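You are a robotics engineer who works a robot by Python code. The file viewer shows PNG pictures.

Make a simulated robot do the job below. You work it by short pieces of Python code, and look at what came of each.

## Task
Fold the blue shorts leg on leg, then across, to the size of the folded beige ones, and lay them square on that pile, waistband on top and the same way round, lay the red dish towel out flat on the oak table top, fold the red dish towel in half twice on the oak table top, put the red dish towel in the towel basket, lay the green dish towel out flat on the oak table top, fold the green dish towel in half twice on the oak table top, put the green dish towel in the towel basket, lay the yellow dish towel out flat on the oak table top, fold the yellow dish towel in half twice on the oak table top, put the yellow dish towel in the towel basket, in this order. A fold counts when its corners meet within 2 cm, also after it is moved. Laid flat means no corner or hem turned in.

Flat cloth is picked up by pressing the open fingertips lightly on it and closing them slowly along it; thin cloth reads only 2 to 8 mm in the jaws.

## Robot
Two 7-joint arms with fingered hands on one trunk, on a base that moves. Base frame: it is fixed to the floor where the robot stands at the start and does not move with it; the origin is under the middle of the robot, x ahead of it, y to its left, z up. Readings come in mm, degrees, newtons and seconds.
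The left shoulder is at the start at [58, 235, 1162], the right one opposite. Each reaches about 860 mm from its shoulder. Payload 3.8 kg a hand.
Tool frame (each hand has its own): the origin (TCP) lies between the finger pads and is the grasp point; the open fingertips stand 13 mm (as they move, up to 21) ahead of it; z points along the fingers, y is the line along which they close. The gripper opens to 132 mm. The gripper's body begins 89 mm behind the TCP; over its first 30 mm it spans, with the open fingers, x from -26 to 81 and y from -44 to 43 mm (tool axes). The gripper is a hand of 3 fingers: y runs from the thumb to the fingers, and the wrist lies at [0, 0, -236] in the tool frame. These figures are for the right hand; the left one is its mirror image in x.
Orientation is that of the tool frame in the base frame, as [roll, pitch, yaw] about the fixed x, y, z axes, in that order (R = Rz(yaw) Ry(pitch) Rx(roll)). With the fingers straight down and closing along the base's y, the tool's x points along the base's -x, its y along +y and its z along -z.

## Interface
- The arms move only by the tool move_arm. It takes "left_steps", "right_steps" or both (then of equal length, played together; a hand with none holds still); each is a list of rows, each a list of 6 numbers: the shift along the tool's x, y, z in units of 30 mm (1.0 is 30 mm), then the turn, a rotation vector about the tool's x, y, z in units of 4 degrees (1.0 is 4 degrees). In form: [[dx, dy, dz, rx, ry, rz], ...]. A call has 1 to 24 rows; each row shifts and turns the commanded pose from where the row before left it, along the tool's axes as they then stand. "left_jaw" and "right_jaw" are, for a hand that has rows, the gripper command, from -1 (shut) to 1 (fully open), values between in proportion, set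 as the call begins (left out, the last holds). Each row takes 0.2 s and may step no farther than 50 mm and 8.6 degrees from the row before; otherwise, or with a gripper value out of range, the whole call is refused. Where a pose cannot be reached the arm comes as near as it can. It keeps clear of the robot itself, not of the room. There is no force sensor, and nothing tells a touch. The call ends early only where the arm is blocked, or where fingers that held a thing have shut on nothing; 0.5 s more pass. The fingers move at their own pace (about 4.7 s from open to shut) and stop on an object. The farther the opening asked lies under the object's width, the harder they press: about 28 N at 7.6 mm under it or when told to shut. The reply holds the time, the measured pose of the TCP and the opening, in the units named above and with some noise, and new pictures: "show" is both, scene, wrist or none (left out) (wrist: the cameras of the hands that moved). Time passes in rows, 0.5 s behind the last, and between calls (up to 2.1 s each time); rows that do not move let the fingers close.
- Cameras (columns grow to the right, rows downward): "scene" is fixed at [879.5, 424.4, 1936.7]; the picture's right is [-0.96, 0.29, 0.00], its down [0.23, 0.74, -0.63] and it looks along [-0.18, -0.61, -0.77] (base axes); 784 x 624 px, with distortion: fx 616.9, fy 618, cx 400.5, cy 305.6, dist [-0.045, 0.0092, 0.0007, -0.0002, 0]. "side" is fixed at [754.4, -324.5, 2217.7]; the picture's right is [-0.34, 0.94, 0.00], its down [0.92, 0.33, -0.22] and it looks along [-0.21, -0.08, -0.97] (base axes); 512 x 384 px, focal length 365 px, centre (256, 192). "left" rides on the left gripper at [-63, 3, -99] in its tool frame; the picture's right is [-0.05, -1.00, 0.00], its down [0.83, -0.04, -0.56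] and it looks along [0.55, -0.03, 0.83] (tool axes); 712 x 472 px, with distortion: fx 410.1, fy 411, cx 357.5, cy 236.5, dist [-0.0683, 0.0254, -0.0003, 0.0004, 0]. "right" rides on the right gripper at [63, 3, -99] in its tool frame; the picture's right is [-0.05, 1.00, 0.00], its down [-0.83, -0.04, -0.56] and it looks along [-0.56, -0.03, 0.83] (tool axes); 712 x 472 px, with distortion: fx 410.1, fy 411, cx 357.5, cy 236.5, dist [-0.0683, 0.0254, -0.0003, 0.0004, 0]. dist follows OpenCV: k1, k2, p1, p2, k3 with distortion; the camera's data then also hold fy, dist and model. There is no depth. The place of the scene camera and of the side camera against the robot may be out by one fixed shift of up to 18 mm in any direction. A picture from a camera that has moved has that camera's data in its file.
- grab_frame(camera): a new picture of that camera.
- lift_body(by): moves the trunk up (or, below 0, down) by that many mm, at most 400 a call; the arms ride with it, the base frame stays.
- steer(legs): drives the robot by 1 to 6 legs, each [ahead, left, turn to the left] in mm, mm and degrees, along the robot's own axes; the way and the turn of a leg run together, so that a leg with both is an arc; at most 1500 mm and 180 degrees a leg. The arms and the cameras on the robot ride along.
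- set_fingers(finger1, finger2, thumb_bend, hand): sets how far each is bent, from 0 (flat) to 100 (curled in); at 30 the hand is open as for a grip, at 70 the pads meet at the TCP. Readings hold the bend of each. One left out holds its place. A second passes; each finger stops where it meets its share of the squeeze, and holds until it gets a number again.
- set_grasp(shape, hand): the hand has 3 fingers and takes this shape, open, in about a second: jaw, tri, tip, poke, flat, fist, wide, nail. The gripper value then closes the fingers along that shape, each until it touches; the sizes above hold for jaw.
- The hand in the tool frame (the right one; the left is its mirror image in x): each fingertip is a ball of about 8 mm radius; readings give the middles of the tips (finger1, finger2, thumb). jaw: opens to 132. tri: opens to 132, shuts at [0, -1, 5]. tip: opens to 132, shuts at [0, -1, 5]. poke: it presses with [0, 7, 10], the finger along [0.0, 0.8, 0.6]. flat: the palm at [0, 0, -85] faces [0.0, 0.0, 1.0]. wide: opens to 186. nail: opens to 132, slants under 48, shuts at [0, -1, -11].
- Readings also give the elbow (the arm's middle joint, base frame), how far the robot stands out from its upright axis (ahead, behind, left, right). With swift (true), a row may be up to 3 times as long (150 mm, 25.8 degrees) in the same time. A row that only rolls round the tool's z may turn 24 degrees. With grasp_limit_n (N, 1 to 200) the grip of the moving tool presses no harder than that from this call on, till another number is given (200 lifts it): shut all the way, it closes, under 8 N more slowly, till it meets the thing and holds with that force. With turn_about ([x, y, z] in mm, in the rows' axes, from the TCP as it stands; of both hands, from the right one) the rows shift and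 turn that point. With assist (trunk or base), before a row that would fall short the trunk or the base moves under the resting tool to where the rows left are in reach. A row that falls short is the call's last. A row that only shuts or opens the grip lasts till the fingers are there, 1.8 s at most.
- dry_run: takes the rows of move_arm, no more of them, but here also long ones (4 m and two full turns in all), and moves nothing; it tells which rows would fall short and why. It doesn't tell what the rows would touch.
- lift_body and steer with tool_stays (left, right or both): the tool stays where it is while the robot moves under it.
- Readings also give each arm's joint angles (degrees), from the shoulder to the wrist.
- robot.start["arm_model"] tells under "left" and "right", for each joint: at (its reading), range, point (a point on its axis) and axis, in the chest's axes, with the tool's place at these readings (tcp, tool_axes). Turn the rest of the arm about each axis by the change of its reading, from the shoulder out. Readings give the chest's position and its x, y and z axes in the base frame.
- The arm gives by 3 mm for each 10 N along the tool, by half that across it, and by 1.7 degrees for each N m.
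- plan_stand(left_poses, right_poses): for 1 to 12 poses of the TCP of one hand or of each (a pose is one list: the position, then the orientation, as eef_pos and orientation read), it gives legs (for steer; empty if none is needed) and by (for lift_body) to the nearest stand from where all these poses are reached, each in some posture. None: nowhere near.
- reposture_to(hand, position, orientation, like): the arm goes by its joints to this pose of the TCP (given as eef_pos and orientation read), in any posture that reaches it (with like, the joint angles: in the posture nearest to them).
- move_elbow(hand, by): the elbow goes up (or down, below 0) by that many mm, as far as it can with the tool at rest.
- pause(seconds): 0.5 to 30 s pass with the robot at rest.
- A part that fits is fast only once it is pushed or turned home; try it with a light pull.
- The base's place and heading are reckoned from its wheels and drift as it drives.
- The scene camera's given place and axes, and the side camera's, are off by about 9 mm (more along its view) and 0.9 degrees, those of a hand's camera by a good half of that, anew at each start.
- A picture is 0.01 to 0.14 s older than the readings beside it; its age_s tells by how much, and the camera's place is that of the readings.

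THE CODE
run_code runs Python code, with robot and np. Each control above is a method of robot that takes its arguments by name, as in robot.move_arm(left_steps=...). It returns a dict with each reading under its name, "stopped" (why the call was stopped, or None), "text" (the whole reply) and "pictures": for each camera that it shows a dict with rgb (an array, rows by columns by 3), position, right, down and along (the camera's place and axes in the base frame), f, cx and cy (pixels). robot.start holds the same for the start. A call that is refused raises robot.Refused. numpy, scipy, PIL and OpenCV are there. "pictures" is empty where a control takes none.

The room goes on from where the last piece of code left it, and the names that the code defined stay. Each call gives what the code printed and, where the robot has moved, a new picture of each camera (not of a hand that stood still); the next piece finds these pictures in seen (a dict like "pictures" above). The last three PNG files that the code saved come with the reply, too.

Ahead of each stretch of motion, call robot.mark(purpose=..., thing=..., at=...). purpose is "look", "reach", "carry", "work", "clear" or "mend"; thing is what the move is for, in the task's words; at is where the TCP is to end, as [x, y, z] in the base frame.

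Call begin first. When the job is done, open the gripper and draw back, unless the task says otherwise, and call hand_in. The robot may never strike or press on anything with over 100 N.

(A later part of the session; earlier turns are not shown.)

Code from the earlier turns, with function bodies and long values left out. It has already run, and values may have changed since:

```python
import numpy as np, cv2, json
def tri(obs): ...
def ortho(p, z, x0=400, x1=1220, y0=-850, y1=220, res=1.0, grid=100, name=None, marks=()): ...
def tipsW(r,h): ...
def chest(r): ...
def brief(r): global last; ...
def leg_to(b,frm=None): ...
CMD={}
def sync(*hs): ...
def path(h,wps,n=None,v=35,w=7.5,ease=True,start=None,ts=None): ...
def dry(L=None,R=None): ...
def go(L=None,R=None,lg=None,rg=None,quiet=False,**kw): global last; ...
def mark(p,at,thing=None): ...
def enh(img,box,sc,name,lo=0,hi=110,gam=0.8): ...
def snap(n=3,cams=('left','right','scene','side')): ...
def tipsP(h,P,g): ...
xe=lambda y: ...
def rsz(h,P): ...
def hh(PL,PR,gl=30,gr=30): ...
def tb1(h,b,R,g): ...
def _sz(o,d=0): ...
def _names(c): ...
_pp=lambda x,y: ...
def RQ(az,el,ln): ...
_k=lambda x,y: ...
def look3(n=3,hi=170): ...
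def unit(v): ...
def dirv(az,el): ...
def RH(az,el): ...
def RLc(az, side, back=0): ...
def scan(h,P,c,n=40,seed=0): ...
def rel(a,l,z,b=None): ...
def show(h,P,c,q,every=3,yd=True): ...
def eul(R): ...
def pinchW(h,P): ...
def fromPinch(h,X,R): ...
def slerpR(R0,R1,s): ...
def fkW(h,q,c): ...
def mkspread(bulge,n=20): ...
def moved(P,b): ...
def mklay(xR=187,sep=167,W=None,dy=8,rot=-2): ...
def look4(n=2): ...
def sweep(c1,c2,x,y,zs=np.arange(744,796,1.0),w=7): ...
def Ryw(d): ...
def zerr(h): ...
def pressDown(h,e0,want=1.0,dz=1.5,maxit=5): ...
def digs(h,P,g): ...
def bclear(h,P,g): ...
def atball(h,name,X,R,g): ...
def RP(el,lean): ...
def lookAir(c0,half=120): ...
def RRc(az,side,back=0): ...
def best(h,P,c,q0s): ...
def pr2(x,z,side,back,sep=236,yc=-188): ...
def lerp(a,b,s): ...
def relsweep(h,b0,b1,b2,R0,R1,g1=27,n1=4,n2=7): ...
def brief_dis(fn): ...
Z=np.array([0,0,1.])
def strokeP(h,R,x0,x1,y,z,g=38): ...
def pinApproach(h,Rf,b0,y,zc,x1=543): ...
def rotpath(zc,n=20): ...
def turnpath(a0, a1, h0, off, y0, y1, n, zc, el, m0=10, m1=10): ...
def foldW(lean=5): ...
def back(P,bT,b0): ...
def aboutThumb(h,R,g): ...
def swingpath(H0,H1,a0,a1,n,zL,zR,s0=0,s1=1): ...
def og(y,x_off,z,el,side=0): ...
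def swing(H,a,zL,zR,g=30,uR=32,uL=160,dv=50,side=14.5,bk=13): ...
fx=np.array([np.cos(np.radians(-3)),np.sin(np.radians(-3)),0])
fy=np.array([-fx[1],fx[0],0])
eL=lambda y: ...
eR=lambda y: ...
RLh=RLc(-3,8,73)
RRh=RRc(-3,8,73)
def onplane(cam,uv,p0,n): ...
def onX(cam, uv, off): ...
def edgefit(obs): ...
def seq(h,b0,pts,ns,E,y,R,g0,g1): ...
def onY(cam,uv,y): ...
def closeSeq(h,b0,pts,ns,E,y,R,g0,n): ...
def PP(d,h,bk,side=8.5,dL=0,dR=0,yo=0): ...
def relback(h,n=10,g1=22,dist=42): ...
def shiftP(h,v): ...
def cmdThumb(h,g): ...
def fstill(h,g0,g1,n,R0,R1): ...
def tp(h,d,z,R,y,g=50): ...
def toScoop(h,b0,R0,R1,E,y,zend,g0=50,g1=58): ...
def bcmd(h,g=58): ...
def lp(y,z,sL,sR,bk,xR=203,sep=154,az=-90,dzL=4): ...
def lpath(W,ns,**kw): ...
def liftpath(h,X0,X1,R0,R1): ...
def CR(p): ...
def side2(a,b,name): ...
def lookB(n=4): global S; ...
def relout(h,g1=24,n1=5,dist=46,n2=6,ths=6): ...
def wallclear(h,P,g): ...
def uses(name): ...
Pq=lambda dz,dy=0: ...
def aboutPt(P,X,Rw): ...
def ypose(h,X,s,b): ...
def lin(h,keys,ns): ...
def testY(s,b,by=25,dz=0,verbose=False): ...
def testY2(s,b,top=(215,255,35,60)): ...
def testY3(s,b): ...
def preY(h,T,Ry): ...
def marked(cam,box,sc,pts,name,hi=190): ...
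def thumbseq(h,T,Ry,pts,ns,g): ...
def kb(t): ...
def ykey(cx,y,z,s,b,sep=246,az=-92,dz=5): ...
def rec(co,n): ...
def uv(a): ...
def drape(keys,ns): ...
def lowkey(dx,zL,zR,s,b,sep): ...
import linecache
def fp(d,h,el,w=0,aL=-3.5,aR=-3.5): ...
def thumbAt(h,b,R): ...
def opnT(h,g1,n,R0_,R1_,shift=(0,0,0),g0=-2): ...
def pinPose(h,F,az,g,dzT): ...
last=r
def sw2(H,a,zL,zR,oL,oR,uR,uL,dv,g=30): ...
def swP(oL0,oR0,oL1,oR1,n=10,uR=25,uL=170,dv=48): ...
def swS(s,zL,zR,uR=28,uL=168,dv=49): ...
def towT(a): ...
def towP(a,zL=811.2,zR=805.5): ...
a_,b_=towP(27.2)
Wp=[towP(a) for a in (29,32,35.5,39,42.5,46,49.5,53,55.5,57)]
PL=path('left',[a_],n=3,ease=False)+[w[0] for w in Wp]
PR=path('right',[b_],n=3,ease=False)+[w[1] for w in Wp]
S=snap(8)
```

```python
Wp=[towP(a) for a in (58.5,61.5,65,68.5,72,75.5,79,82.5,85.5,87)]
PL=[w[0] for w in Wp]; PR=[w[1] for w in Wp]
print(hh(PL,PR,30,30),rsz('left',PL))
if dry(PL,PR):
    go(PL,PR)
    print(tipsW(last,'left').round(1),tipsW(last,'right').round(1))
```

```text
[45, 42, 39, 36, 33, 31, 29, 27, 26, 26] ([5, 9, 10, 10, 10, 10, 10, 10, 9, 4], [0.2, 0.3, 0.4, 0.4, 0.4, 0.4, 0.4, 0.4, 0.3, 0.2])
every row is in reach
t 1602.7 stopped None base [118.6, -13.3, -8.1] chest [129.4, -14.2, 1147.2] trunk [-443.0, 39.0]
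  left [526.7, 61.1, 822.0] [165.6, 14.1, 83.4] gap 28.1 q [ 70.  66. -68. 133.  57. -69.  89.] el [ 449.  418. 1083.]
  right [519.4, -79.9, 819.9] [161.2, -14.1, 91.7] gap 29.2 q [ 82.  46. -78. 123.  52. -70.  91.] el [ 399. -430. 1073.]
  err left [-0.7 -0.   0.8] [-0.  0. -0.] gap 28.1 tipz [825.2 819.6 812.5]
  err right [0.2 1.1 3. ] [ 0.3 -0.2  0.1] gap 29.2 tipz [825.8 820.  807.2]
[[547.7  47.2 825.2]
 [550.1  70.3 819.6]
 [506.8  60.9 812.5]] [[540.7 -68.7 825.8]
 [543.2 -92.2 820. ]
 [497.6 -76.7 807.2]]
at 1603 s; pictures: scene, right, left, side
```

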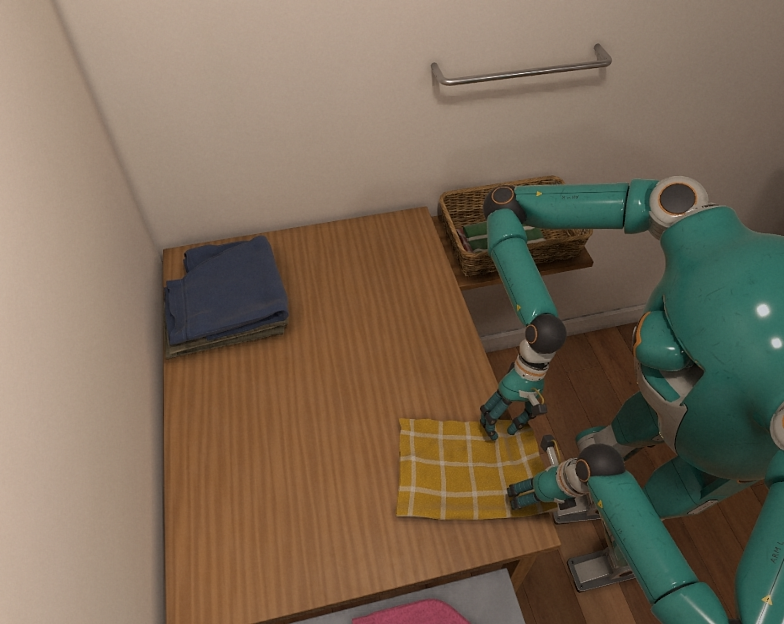

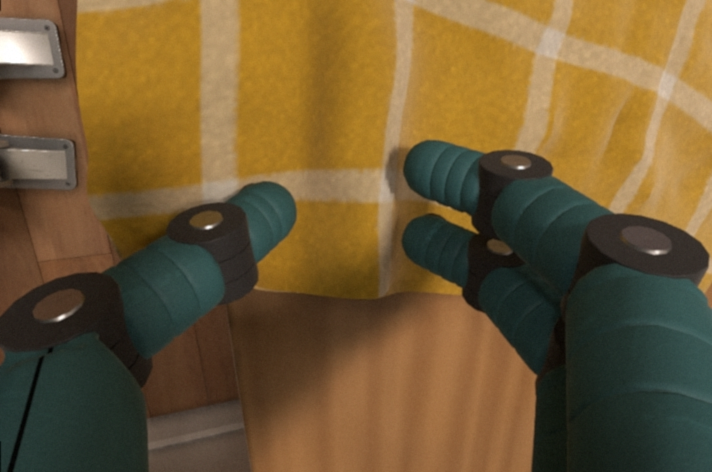

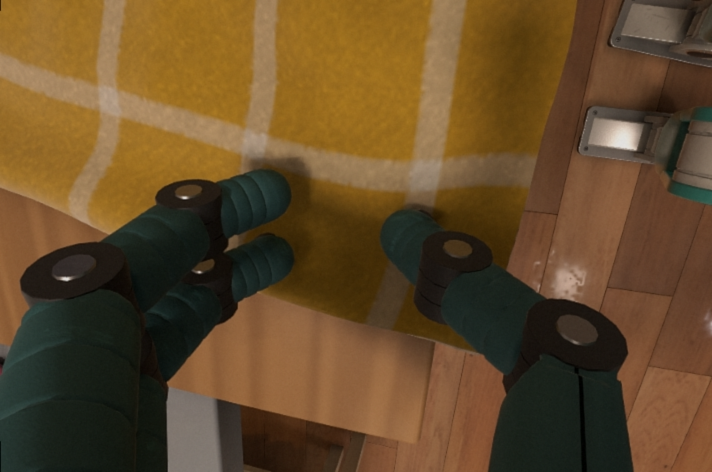

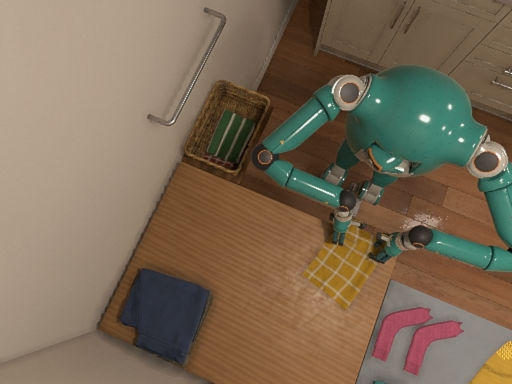

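```python
S=snap(8)
_=ortho(S['right'],801,x0=420,x1=640,y0=-170,y1=10,res=0.22,grid=20,name='a.png',marks=tipsW(last,'right'))
_=ortho(S['side'],805,x0=420,x1=800,y0=-220,y1=180,res=0.4,grid=50,name='c.png')
_=ortho(S['left'],807,x0=420,x1=640,y0=-20,y1=160,res=0.22,grid=20,name='b.png',marks=tipsW(last,'left'))
```

```text
at 1603 s; pictures: a.png, c.png, b.png
```

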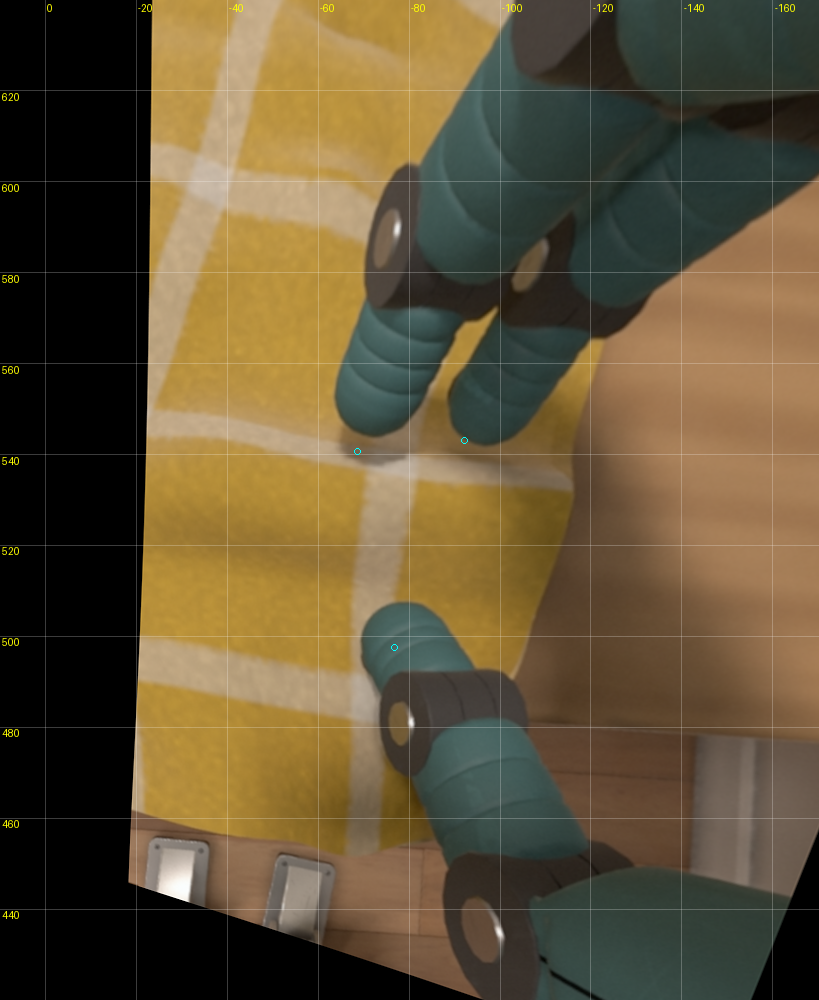

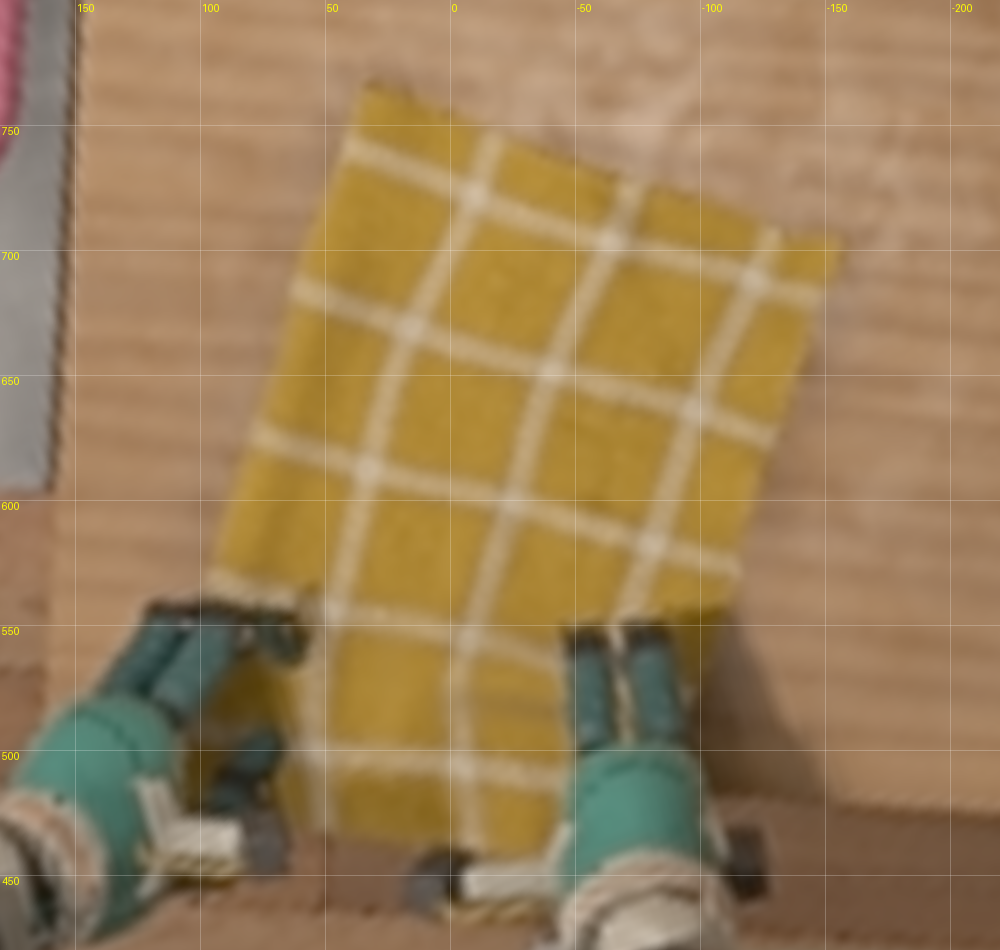

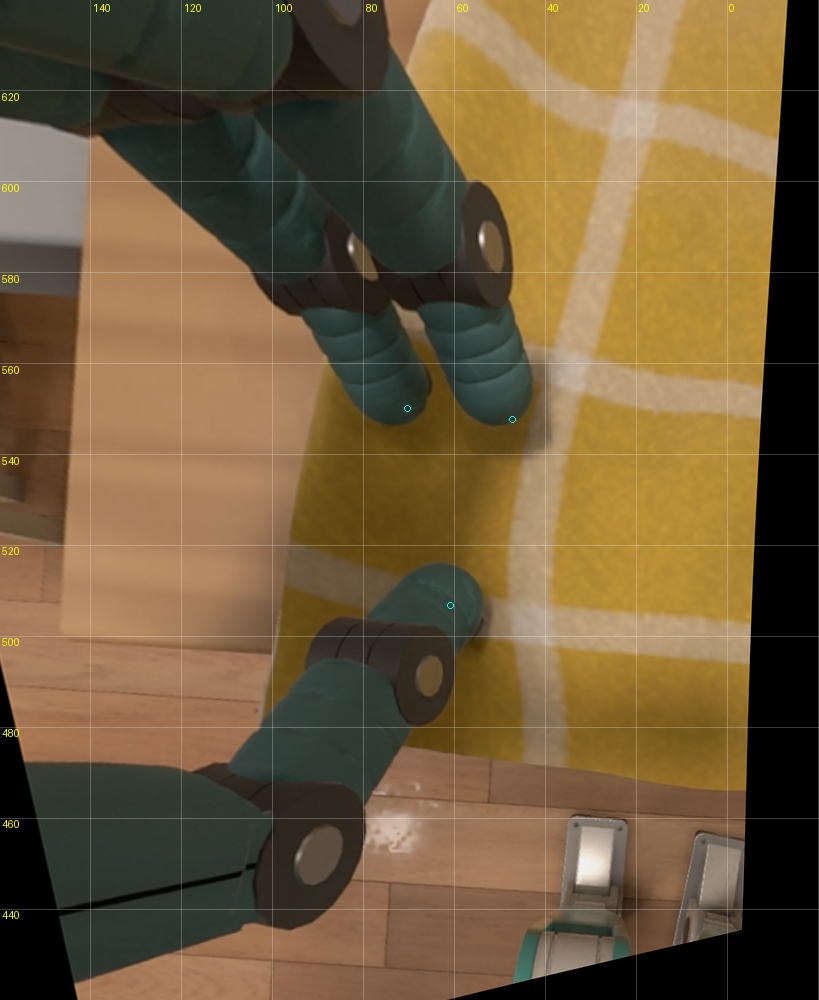

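```python
RLa=CMD['left'][1]; RRa=CMD['right'][1]
PL=path('left',[tb1('left',b,RLa,30) for b in ([510,62,821],[531,72,823],[533,73,809.6])],n=7)
go(PL,None,quiet=True)
PL=path('left',[tb1('left',[508.5,74.5,809.0],RLa,30)],n=5); PR=path('right',[tb1('right',[492,-78,805.6],RRa,30)],n=5)
go(PL,PR,quiet=True)
print(tipsW(last,'left').round(1),tipsW(last,'right').round(1))
```

```text
err left [-1.  -0.6  3.1] [-0.1  0.1 -0. ] gap 28.9 tipz [826.9 820.8 813. ]
  err left [ 1.  -0.9  2.8] [-0.1 -0.1  0. ] gap 29.6 tipz [826.  820.  813.8]
  err right [0.8 0.3 1.8] [ 0.2 -0.2  0.1] gap 29.2 tipz [824.7 819.  807.6]
[[553.3  59.1 826. ]
 [555.9  82.4 820. ]
 [510.6  74.2 813.8]] [[534.8 -68.7 824.7]
 [537.3 -92.2 819. ]
 [492.7 -77.4 807.6]]
at 1606 s; pictures: scene, right, left, side
```

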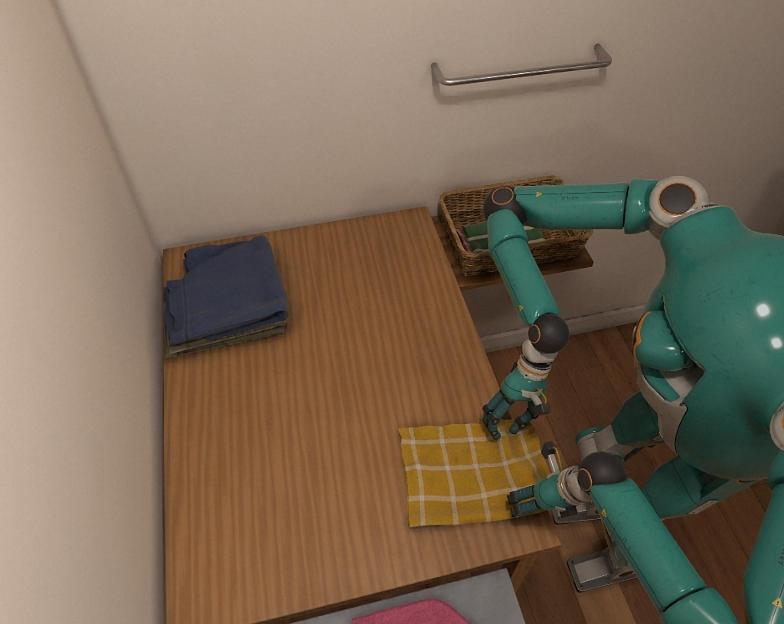

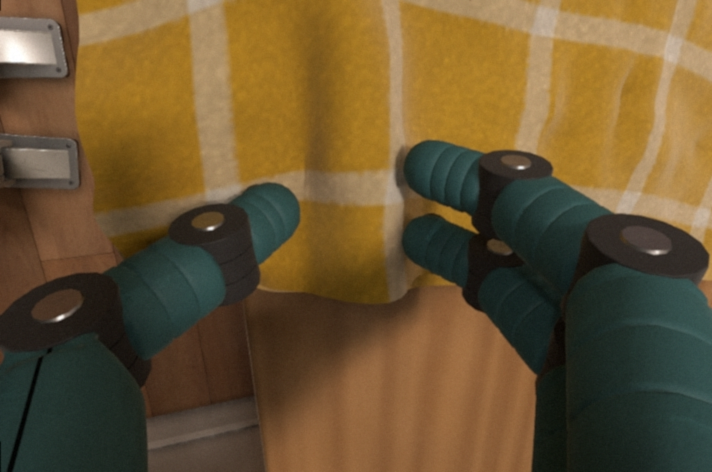

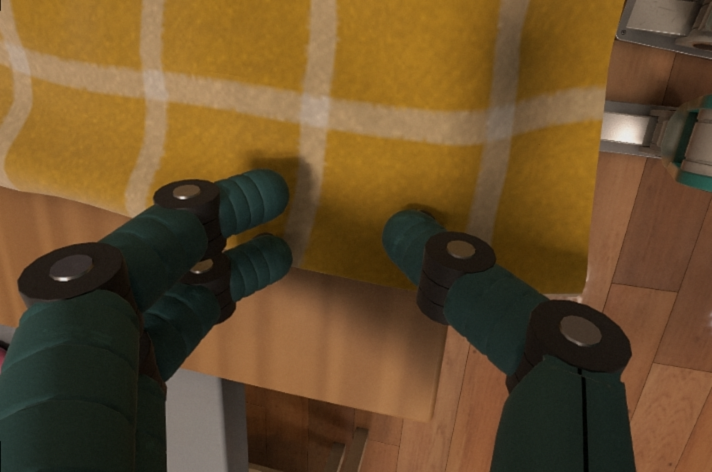

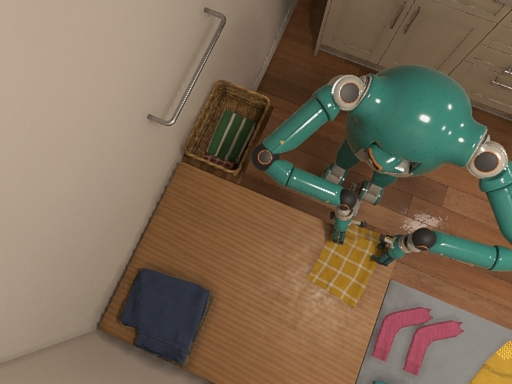

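```python
PL=path('left',[(CMD['left'][0]+Z*12,RLa),(CMD['left'][0]+Z*42+fy*8+fx*12,RLc(-5,13,22))],n=5)
PR=path('right',[(CMD['right'][0]+Z*12,RRa),(CMD['right'][0]+Z*42-fy*8+fx*14,RRc(-5,13,24))],n=5)
print(hh(PL,PR,42,42))
mark('reach',(xe(-80)-40,-80,790))
go(PL[:2],PR[:2],quiet=True)
go(PL[2:],PR[2:],lg=42,rg=42,quiet=True)
S2y=snap(1)
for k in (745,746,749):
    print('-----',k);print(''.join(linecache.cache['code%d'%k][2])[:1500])
```

```text
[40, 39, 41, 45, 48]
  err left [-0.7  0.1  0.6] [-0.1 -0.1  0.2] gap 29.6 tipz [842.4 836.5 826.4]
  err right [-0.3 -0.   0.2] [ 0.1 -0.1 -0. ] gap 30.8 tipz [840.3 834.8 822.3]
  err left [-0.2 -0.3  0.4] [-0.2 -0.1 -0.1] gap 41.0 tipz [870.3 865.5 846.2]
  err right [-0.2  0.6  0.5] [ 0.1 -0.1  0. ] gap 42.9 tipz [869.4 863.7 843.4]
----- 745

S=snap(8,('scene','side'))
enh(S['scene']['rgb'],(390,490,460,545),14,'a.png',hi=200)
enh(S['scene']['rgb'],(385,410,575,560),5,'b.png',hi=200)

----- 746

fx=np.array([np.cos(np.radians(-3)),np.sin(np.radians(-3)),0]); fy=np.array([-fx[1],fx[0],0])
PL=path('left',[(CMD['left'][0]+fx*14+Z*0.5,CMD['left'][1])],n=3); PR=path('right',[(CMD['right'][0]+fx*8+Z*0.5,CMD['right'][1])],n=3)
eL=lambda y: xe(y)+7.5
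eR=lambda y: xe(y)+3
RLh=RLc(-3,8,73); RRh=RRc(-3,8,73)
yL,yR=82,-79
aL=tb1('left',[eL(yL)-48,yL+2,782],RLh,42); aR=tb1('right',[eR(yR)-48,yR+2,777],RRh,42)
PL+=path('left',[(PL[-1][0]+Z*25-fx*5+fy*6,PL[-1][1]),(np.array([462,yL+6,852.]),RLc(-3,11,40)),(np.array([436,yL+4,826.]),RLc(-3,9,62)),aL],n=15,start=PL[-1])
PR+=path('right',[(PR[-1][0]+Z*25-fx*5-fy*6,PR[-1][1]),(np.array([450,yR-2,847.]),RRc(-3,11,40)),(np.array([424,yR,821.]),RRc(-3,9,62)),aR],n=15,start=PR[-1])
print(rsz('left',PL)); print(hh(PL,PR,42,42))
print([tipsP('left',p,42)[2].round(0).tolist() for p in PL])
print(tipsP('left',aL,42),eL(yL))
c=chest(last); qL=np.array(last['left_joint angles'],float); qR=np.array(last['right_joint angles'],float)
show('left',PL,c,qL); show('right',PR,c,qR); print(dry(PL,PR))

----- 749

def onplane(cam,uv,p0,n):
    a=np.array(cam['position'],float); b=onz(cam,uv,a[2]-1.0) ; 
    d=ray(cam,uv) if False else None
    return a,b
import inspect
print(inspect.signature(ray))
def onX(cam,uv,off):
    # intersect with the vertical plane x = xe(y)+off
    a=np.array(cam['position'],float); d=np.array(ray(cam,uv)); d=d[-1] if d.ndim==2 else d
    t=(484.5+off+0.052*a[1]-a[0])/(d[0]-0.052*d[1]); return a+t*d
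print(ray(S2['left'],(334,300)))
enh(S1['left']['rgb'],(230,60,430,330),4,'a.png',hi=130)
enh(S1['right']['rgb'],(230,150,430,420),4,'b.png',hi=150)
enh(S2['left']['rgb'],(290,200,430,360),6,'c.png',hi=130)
at 1608 s; pictures: scene, right, left, side
```

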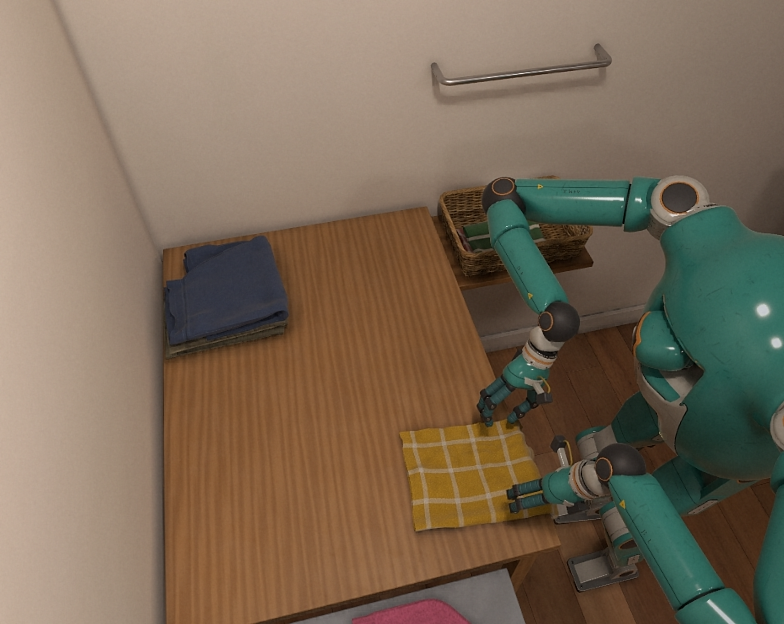

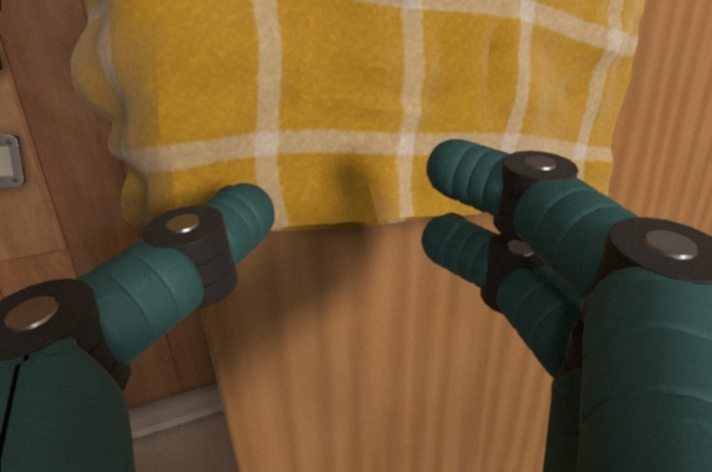

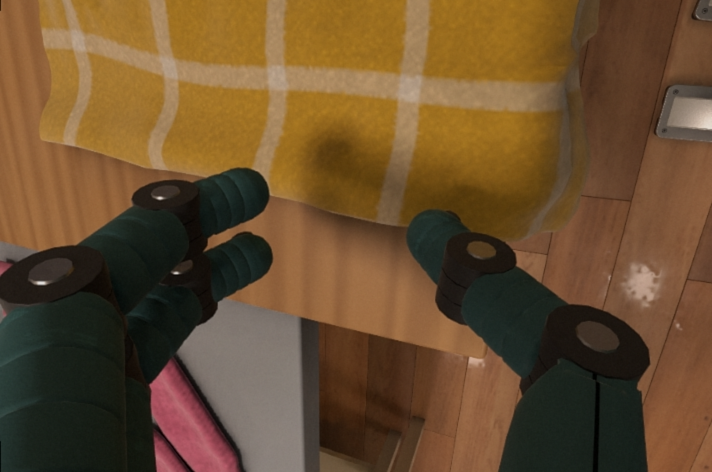

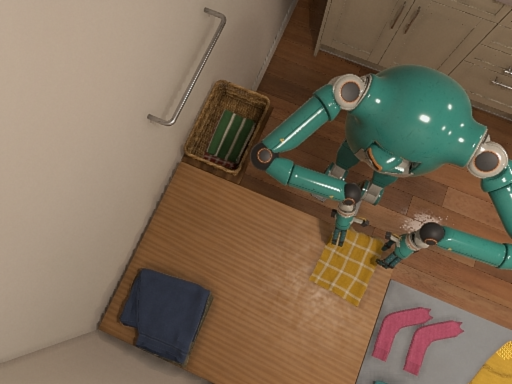

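```python
S2y=snap(6)
enh(S2y['right']['rgb'],(60,60,460,360),3,'a.png',hi=190)
_=ortho(S2y['side'],805,x0=420,x1=800,y0=-220,y1=180,res=0.4,grid=50,name='c.png')
r=robot.steer(legs=[leg_to((-7,2,-5))]); last=r; sync(); brief(r)
```

```text
t 1609.9 stopped None base [-7.2, 2.6, -5.0] chest [5.7, 1.9, 1147.5] trunk [-443.0, 39.0]
  left [412.9, 120.0, 861.7] [157.3, 12.2, 83.0] gap 41.0 q [ 71.  72. -66. 138.  54. -70.  88.] el [ 289.  471. 1111.]
  right [405.8, -50.9, 860.0] [155.3, -11.9, 93.5] gap 42.9 q [ 86.  47. -76. 128.  50. -76.  97.] el [ 304. -399. 1094.]
at 1610 s; pictures: scene, right, left, side, a.png, c.png
```

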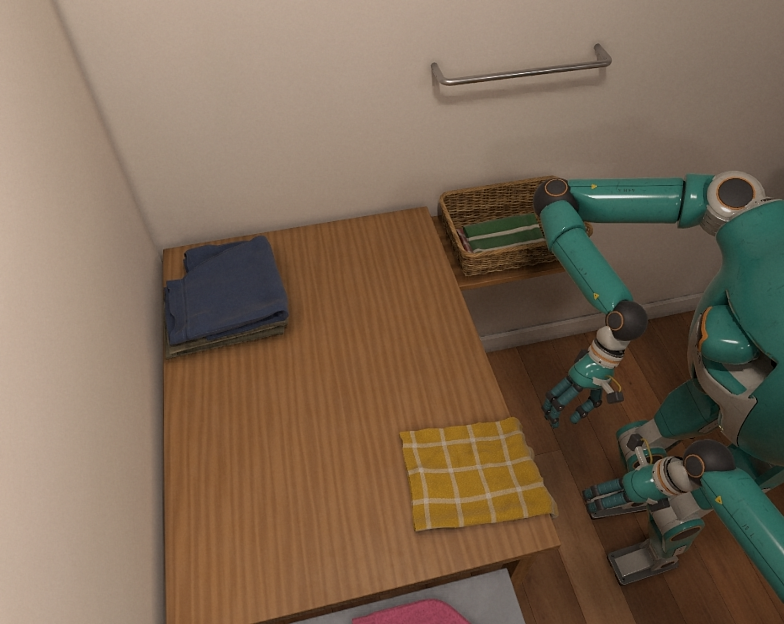

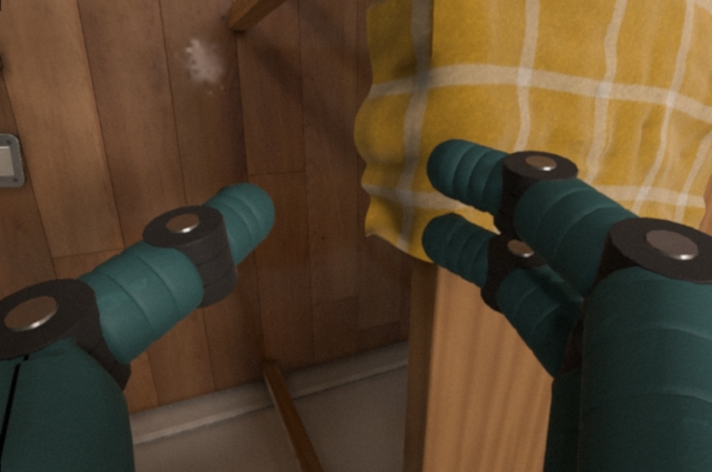

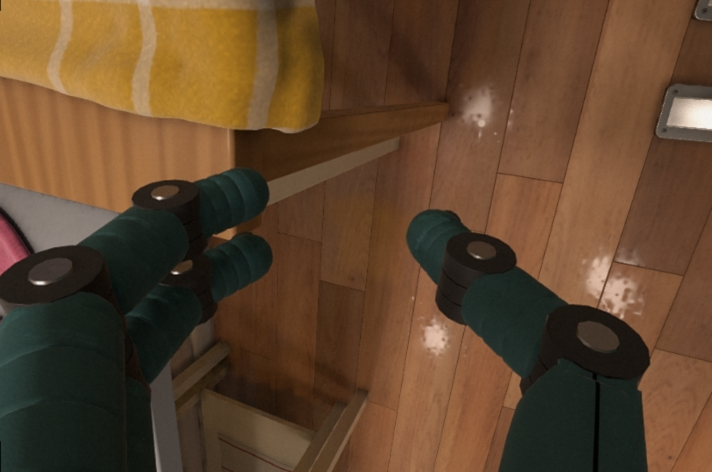

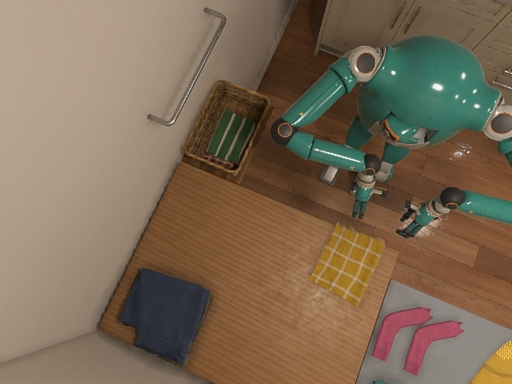

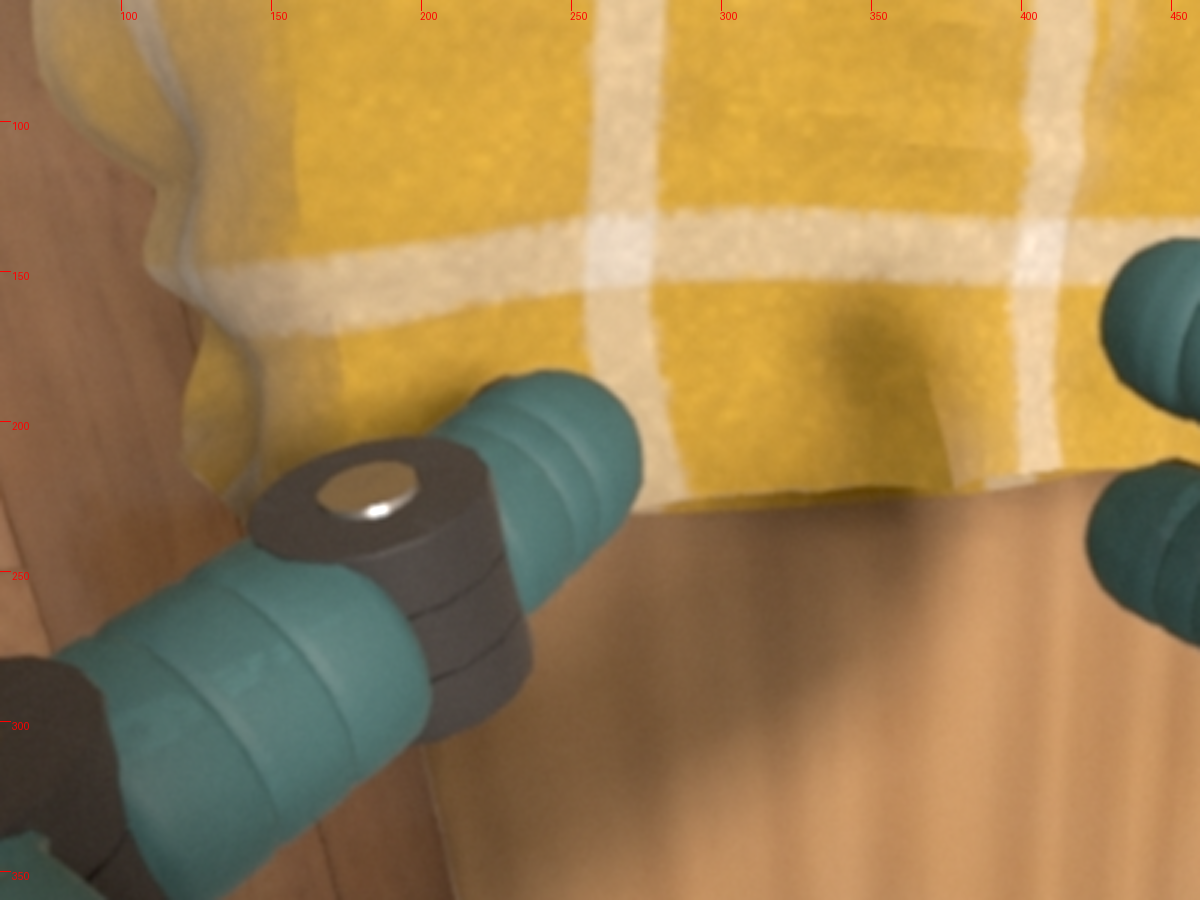

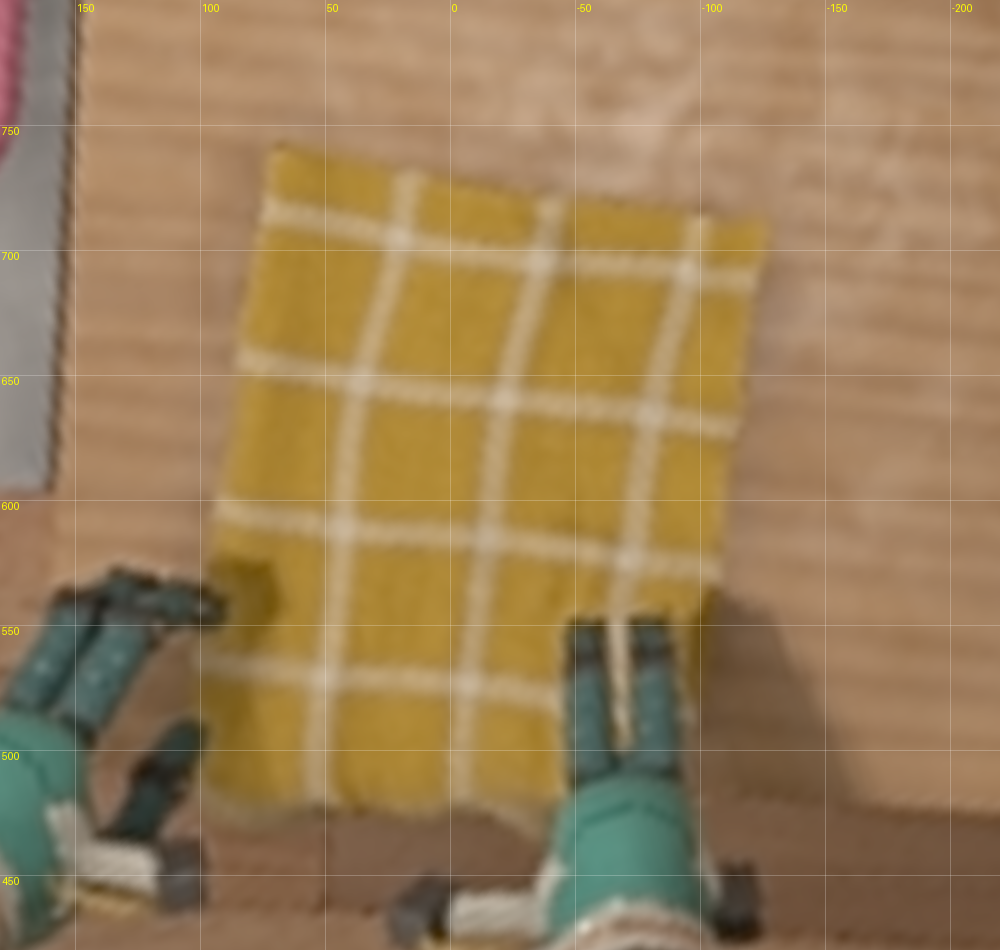

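```python
S3y=snap(8); S=S3y
enh(S['right']['rgb'],(320,0,500,290),3.6,'a.png',hi=130)
enh(S['left']['rgb'],(190,0,370,170),5,'b.png',hi=130)
enh(S['scene']['rgb'],(490,405,575,530),8,'c.png',hi=170)
print(S['left']['position'],S['right']['position'])
```

```text
[367.   77.7 965.2] [369.1 -14.1 960. ]
at 1610 s; pictures: a.png, b.png, c.png
```

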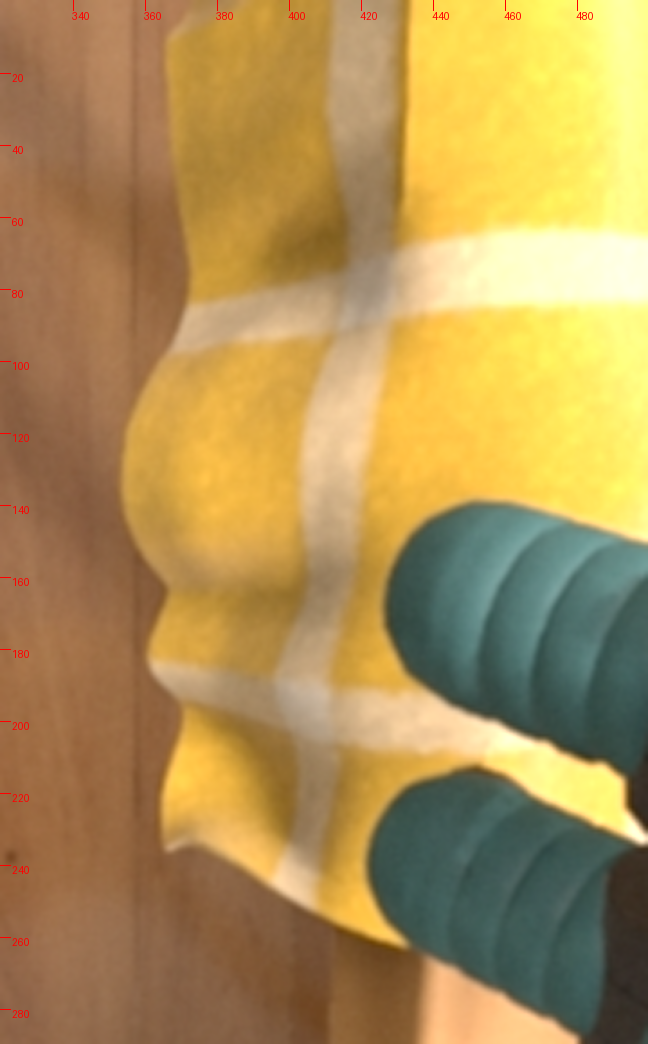

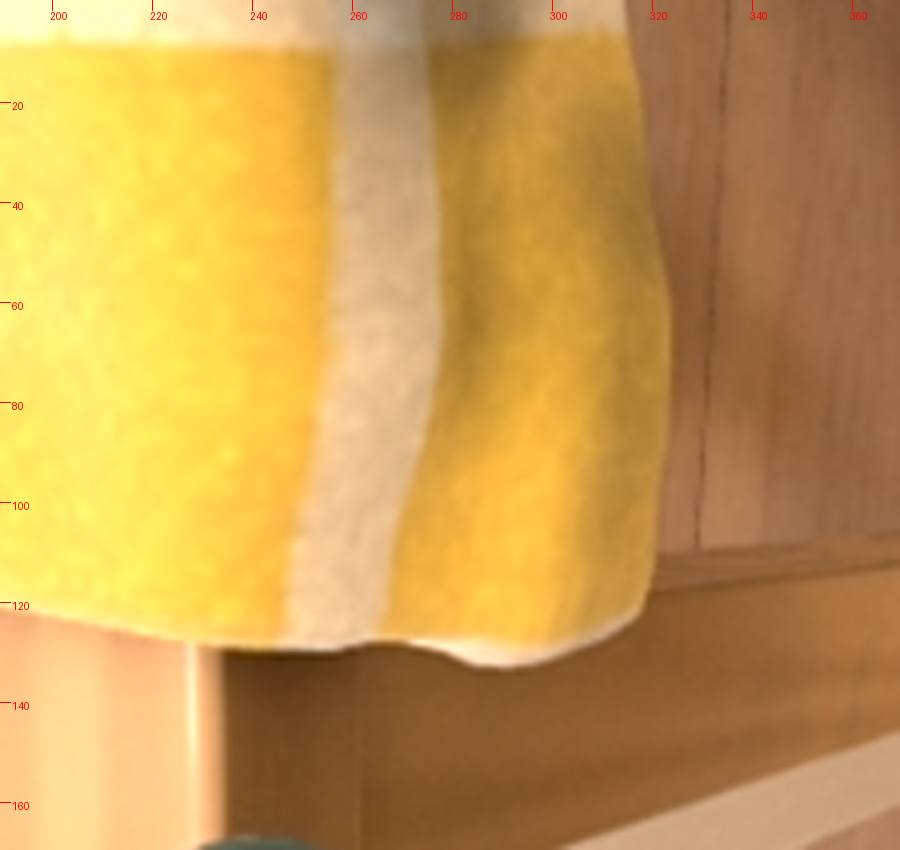

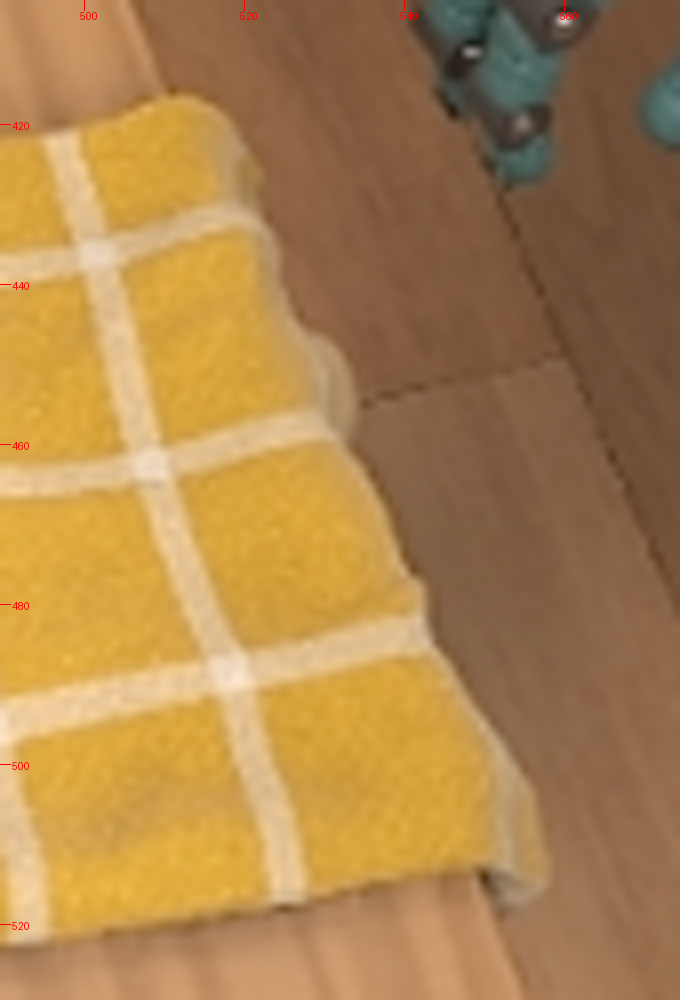

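```python
for uv_ in [(436,300),(432,420),(411,300)]: print('R edge',onX(S['right'],uv_,2).round(1))
for uv_ in [(233,150),(236,180),(261,160)]: print('L edge',onX(S['left'],uv_,6.5).round(1))
print('R hem at edge',onX(S['right'],(433,263),2).round(1),'L crease at edge',onX(S['left'],(230,129),6.5).round(1))
for off in(-25,-15,-5): print(off,onX(S['right'],(366,235),off).round(),onX(S['left'],(318,120),off).round(),onX(S['left'],(290,133),off).round())
yL,yR=78,-82; G2=76
EL_=xe(yL)+6.5; ER_=xe(yR)+2
aLp=tb1('left',[EL_-58,yL+2,752],RLh,G2); aRp=tb1('right',[ER_-58,yR+2,742],RRh,G2)
PL=path('left',[(np.array([420,yL+18,835.]),RLc(-3,10,48)),aLp],n=11); PR=path('right',[(np.array([412,yR+14,828.]),RRc(-3,10,48)),aRp],n=11)
print(rsz('left',PL),hh(PL,PR,G2,G2)); print(tipsP('left',aLp,G2).round(),tipsP('right',aRp,G2).round())
c_=chest(last); qL=np.array(last['left_joint angles'],float); qR=np.array(last['right_joint angles'],float)
xl=tb1('left',[EL_-2,yL,735],RLh,G2); xr=tb1('right',[ER_-2,yR,725],RRh,G2)
o_=show('left',PL+[xl]*2,c_,qL,every=4,yd=False); o_=show('right',PR+[xr]*2,c_,qR,every=4,yd=False)
if dry(PL,PR):
    go(PL,PR,lg=G2,rg=G2)
```

```text
R edge [ 479.6 -132.2  791. ]
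R edge [ 475.3 -215.6  794.4]
R edge [ 478.9 -145.8  764. ]
L edge [496.5 106.3 798.6]
L edge [497.3 121.7 796.9]
L edge [497.  114.8 774.4]
R hem at edge [ 480.7 -111.7  786.2] L crease at edge [496.   96.1 800.4]
-25 [454. -99. 757.] [464.  93. 769.] [465.  97. 798.]
-15 [ 464. -109.  734.] [474.  94. 749.] [475.  99. 780.]
-5 [ 473. -118.  712.] [484.  96. 729.] [485. 101. 763.]
([3, 7, 7, 7, 8, 8, 9, 10, 10, 11, 6], [2.6, 5.1, 5.1, 5.1, 5.1, 5.1, 5.1, 5.1, 5.1, 5.1, 2.6]) [46, 43, 39, 35, 32, 29, 27, 25, 23, 21, 20]
[[462.  67. 840.]
 [466.  90. 839.]
 [437.  80. 752.]] [[450. -69. 830.]
 [452. -93. 829.]
 [424. -80. 742.]]
l 3 0.0 [ 64.  64. -72. 143.  19. -81.  97.] el [ 290.  452. 1053.] tcp [417. 103. 844.] 759 (819, 1172, 880)
l 7 0.0 [ 55.  54. -83. 136. -19. -86. 100.] el [273. 427. 984.] tcp [430.  87. 818.] 750 (820, 1146, 858)
l 11 0.0 [ 55.  47. -85. 115. -34. -77. 108.] el [277. 400. 962.] tcp [502.  78. 781.] 757 (840, 1119, 848)
l 12 0.0 [ 55.  47. -85. 115. -34. -77. 108.] el [277. 400. 962.] tcp [502.  78. 781.] 757 (840, 1119, 848)
r 3 0.2 [ 80.  44. -86. 133.  20. -85. 106.] el [ 295. -394. 1056.] tcp [409. -64. 838.] 248 (285, 326, 623)
r 7 0.1 [ 73.  40. -98. 128. -13. -92. 110.] el [ 278. -382. 1005.] tcp [421. -75. 808.] 260 (318, 338, 621)
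r 11 0.2 [  71.   35. -103.  108.  -26.  -85.  118.] el [ 277. -364.  987.] tcp [489. -83. 771.] 278 (343, 356, 620)
r 12 0.2 [  71.   35. -103.  108.  -26.  -85.  118.] el [ 277. -364.  987.] tcp [489. -83. 771.] 278 (343, 356, 620)
every row is in reach
t 1612.5 stopped None base [-7.5, 2.7, -5.0] chest [6.2, 1.9, 1147.5] trunk [-443.0, 39.0]
  left [446.0, 80.4, 796.4] [107.0, 2.4, 79.4] gap 76.0 q [ 51.  48. -88. 125. -38. -86. 104.] el [261. 409. 952.]
  right [433.6, -80.6, 787.3] [106.8, -2.3, 94.7] gap 74.5 q [  69.   36. -104.  118.  -30.  -94.  114.] el [ 267. -370.  976.]
  err left [-0.3  0.2 -1.2] [-0.   0.2  0. ] gap 76.0 tipz [839.6 838.3 750.4]
  err right [ 0.2  0.5 -0.3] [-0. -0.  0.] gap 74.5 tipz [830.1 829.2 741. ]
at 1612 s; pictures: scene, right, left, side
```

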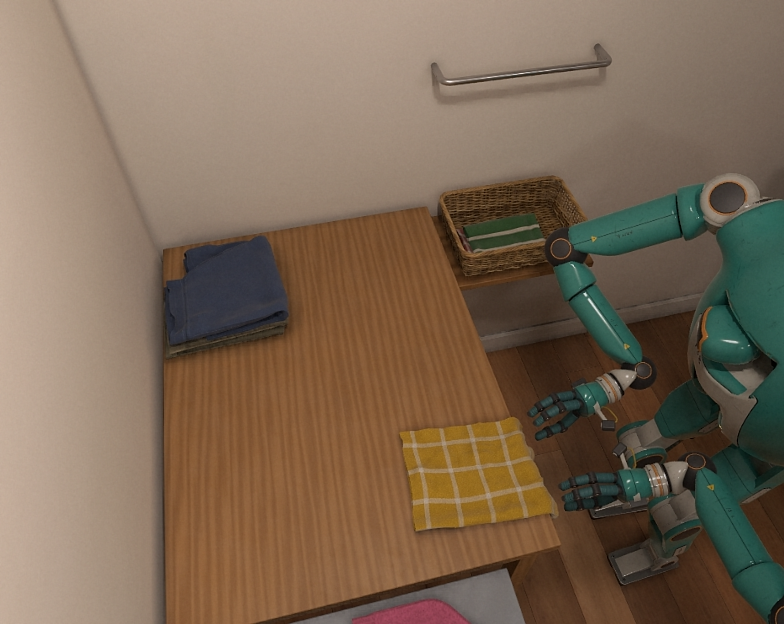

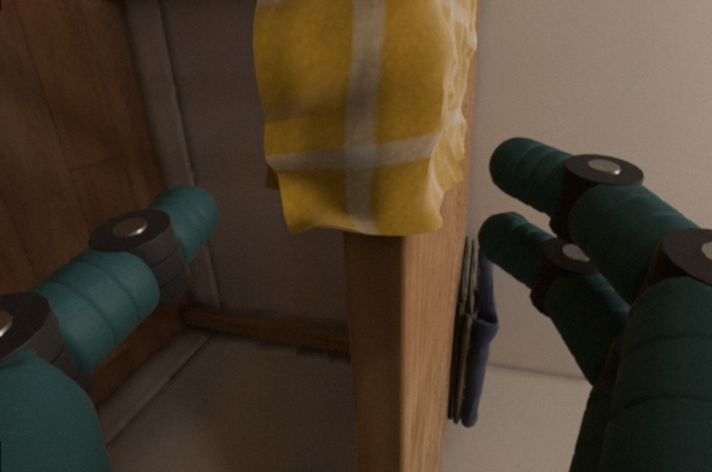

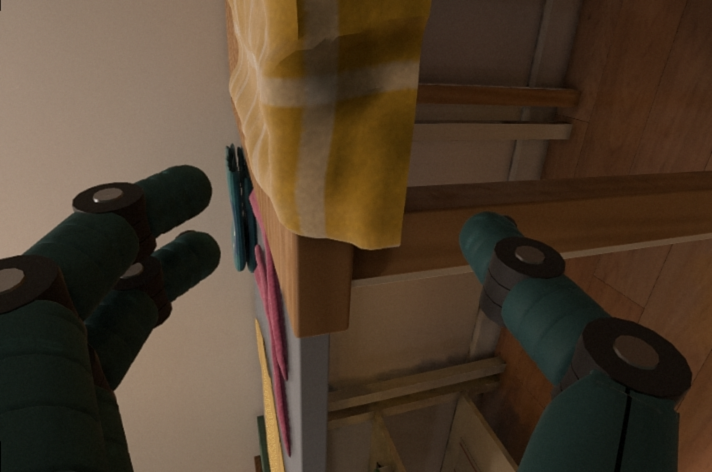

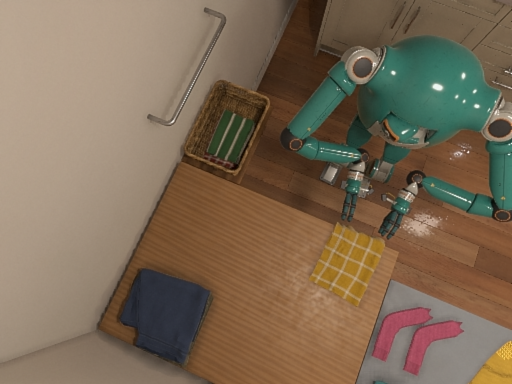

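```python
S4y=snap(10,('left','right')); S=S4y
enh(S['right']['rgb'],(230,60,490,280),4.5,'a.png',hi=120)
enh(S['left']['rgb'],(220,20,460,280),4.2,'b.png',hi=110)
print('R top corner',tri([(S3y['right'],(366,235)),(S['right'],(290,233))]))
print('R stripe1 end',tri([(S3y['right'],(365,188)),(S['right'],(269,162))]))
print('R stripe1 x',tri([(S3y['right'],(403,198)),(S['right'],(359,158))]))
print('R hem stripe',tri([(S3y['right'],(401,249)),(S['right'],(364,234))]))
print('L corner',tri([(S3y['left'],(318,121)),(S['left'],(400,247))]))
print('L stripe end',tri([(S3y['left'],(255,129)),(S['left'],(312,237))]))
print('R top',[onX(S['right'],uv_,2).round(1) for uv_ in [(403,260),(402,400),(345,260),(355,400)]])
print('L top',[onX(S['left'],uv_,6.5).round(1) for uv_ in [(298,260),(299,330),(352,260),(349,325)]])
```

```text
R top corner (array([454.5, -99.3, 756.6]), [0.1909705637165717, 0.19097056371673687])
R stripe1 end (array([458.3, -73.8, 750.3]), [0.1911658539318792, 0.19116585393193])
R stripe1 x (array([466.4, -73.8, 780.4]), [0.049346705580411425, 0.04934670558042661])
R hem stripe (array([ 463.5, -101.3,  781.7]), [0.1331371022670912, 0.13313710226705258])
L corner (array([465.5,  93.5, 766.7]), [0.35518789560653546, 0.35518789560652103])
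L stripe end (array([485.3,  95.7, 795.4]), [0.33281930599632925, 0.332819305996244])
R top [array([ 480.2, -121.2,  792.5]), array([ 476. , -201.3,  793. ]), array([ 480. , -124.6,  766.9]), array([ 475.6, -208.8,  767.8])]
L top [array([496.7, 110.5, 799.3]), array([498.7, 148. , 799.2]), array([496.9, 113.3, 774.8]), array([498.8, 149.6, 774.5])]
at 1612 s; pictures: a.png, b.png
```

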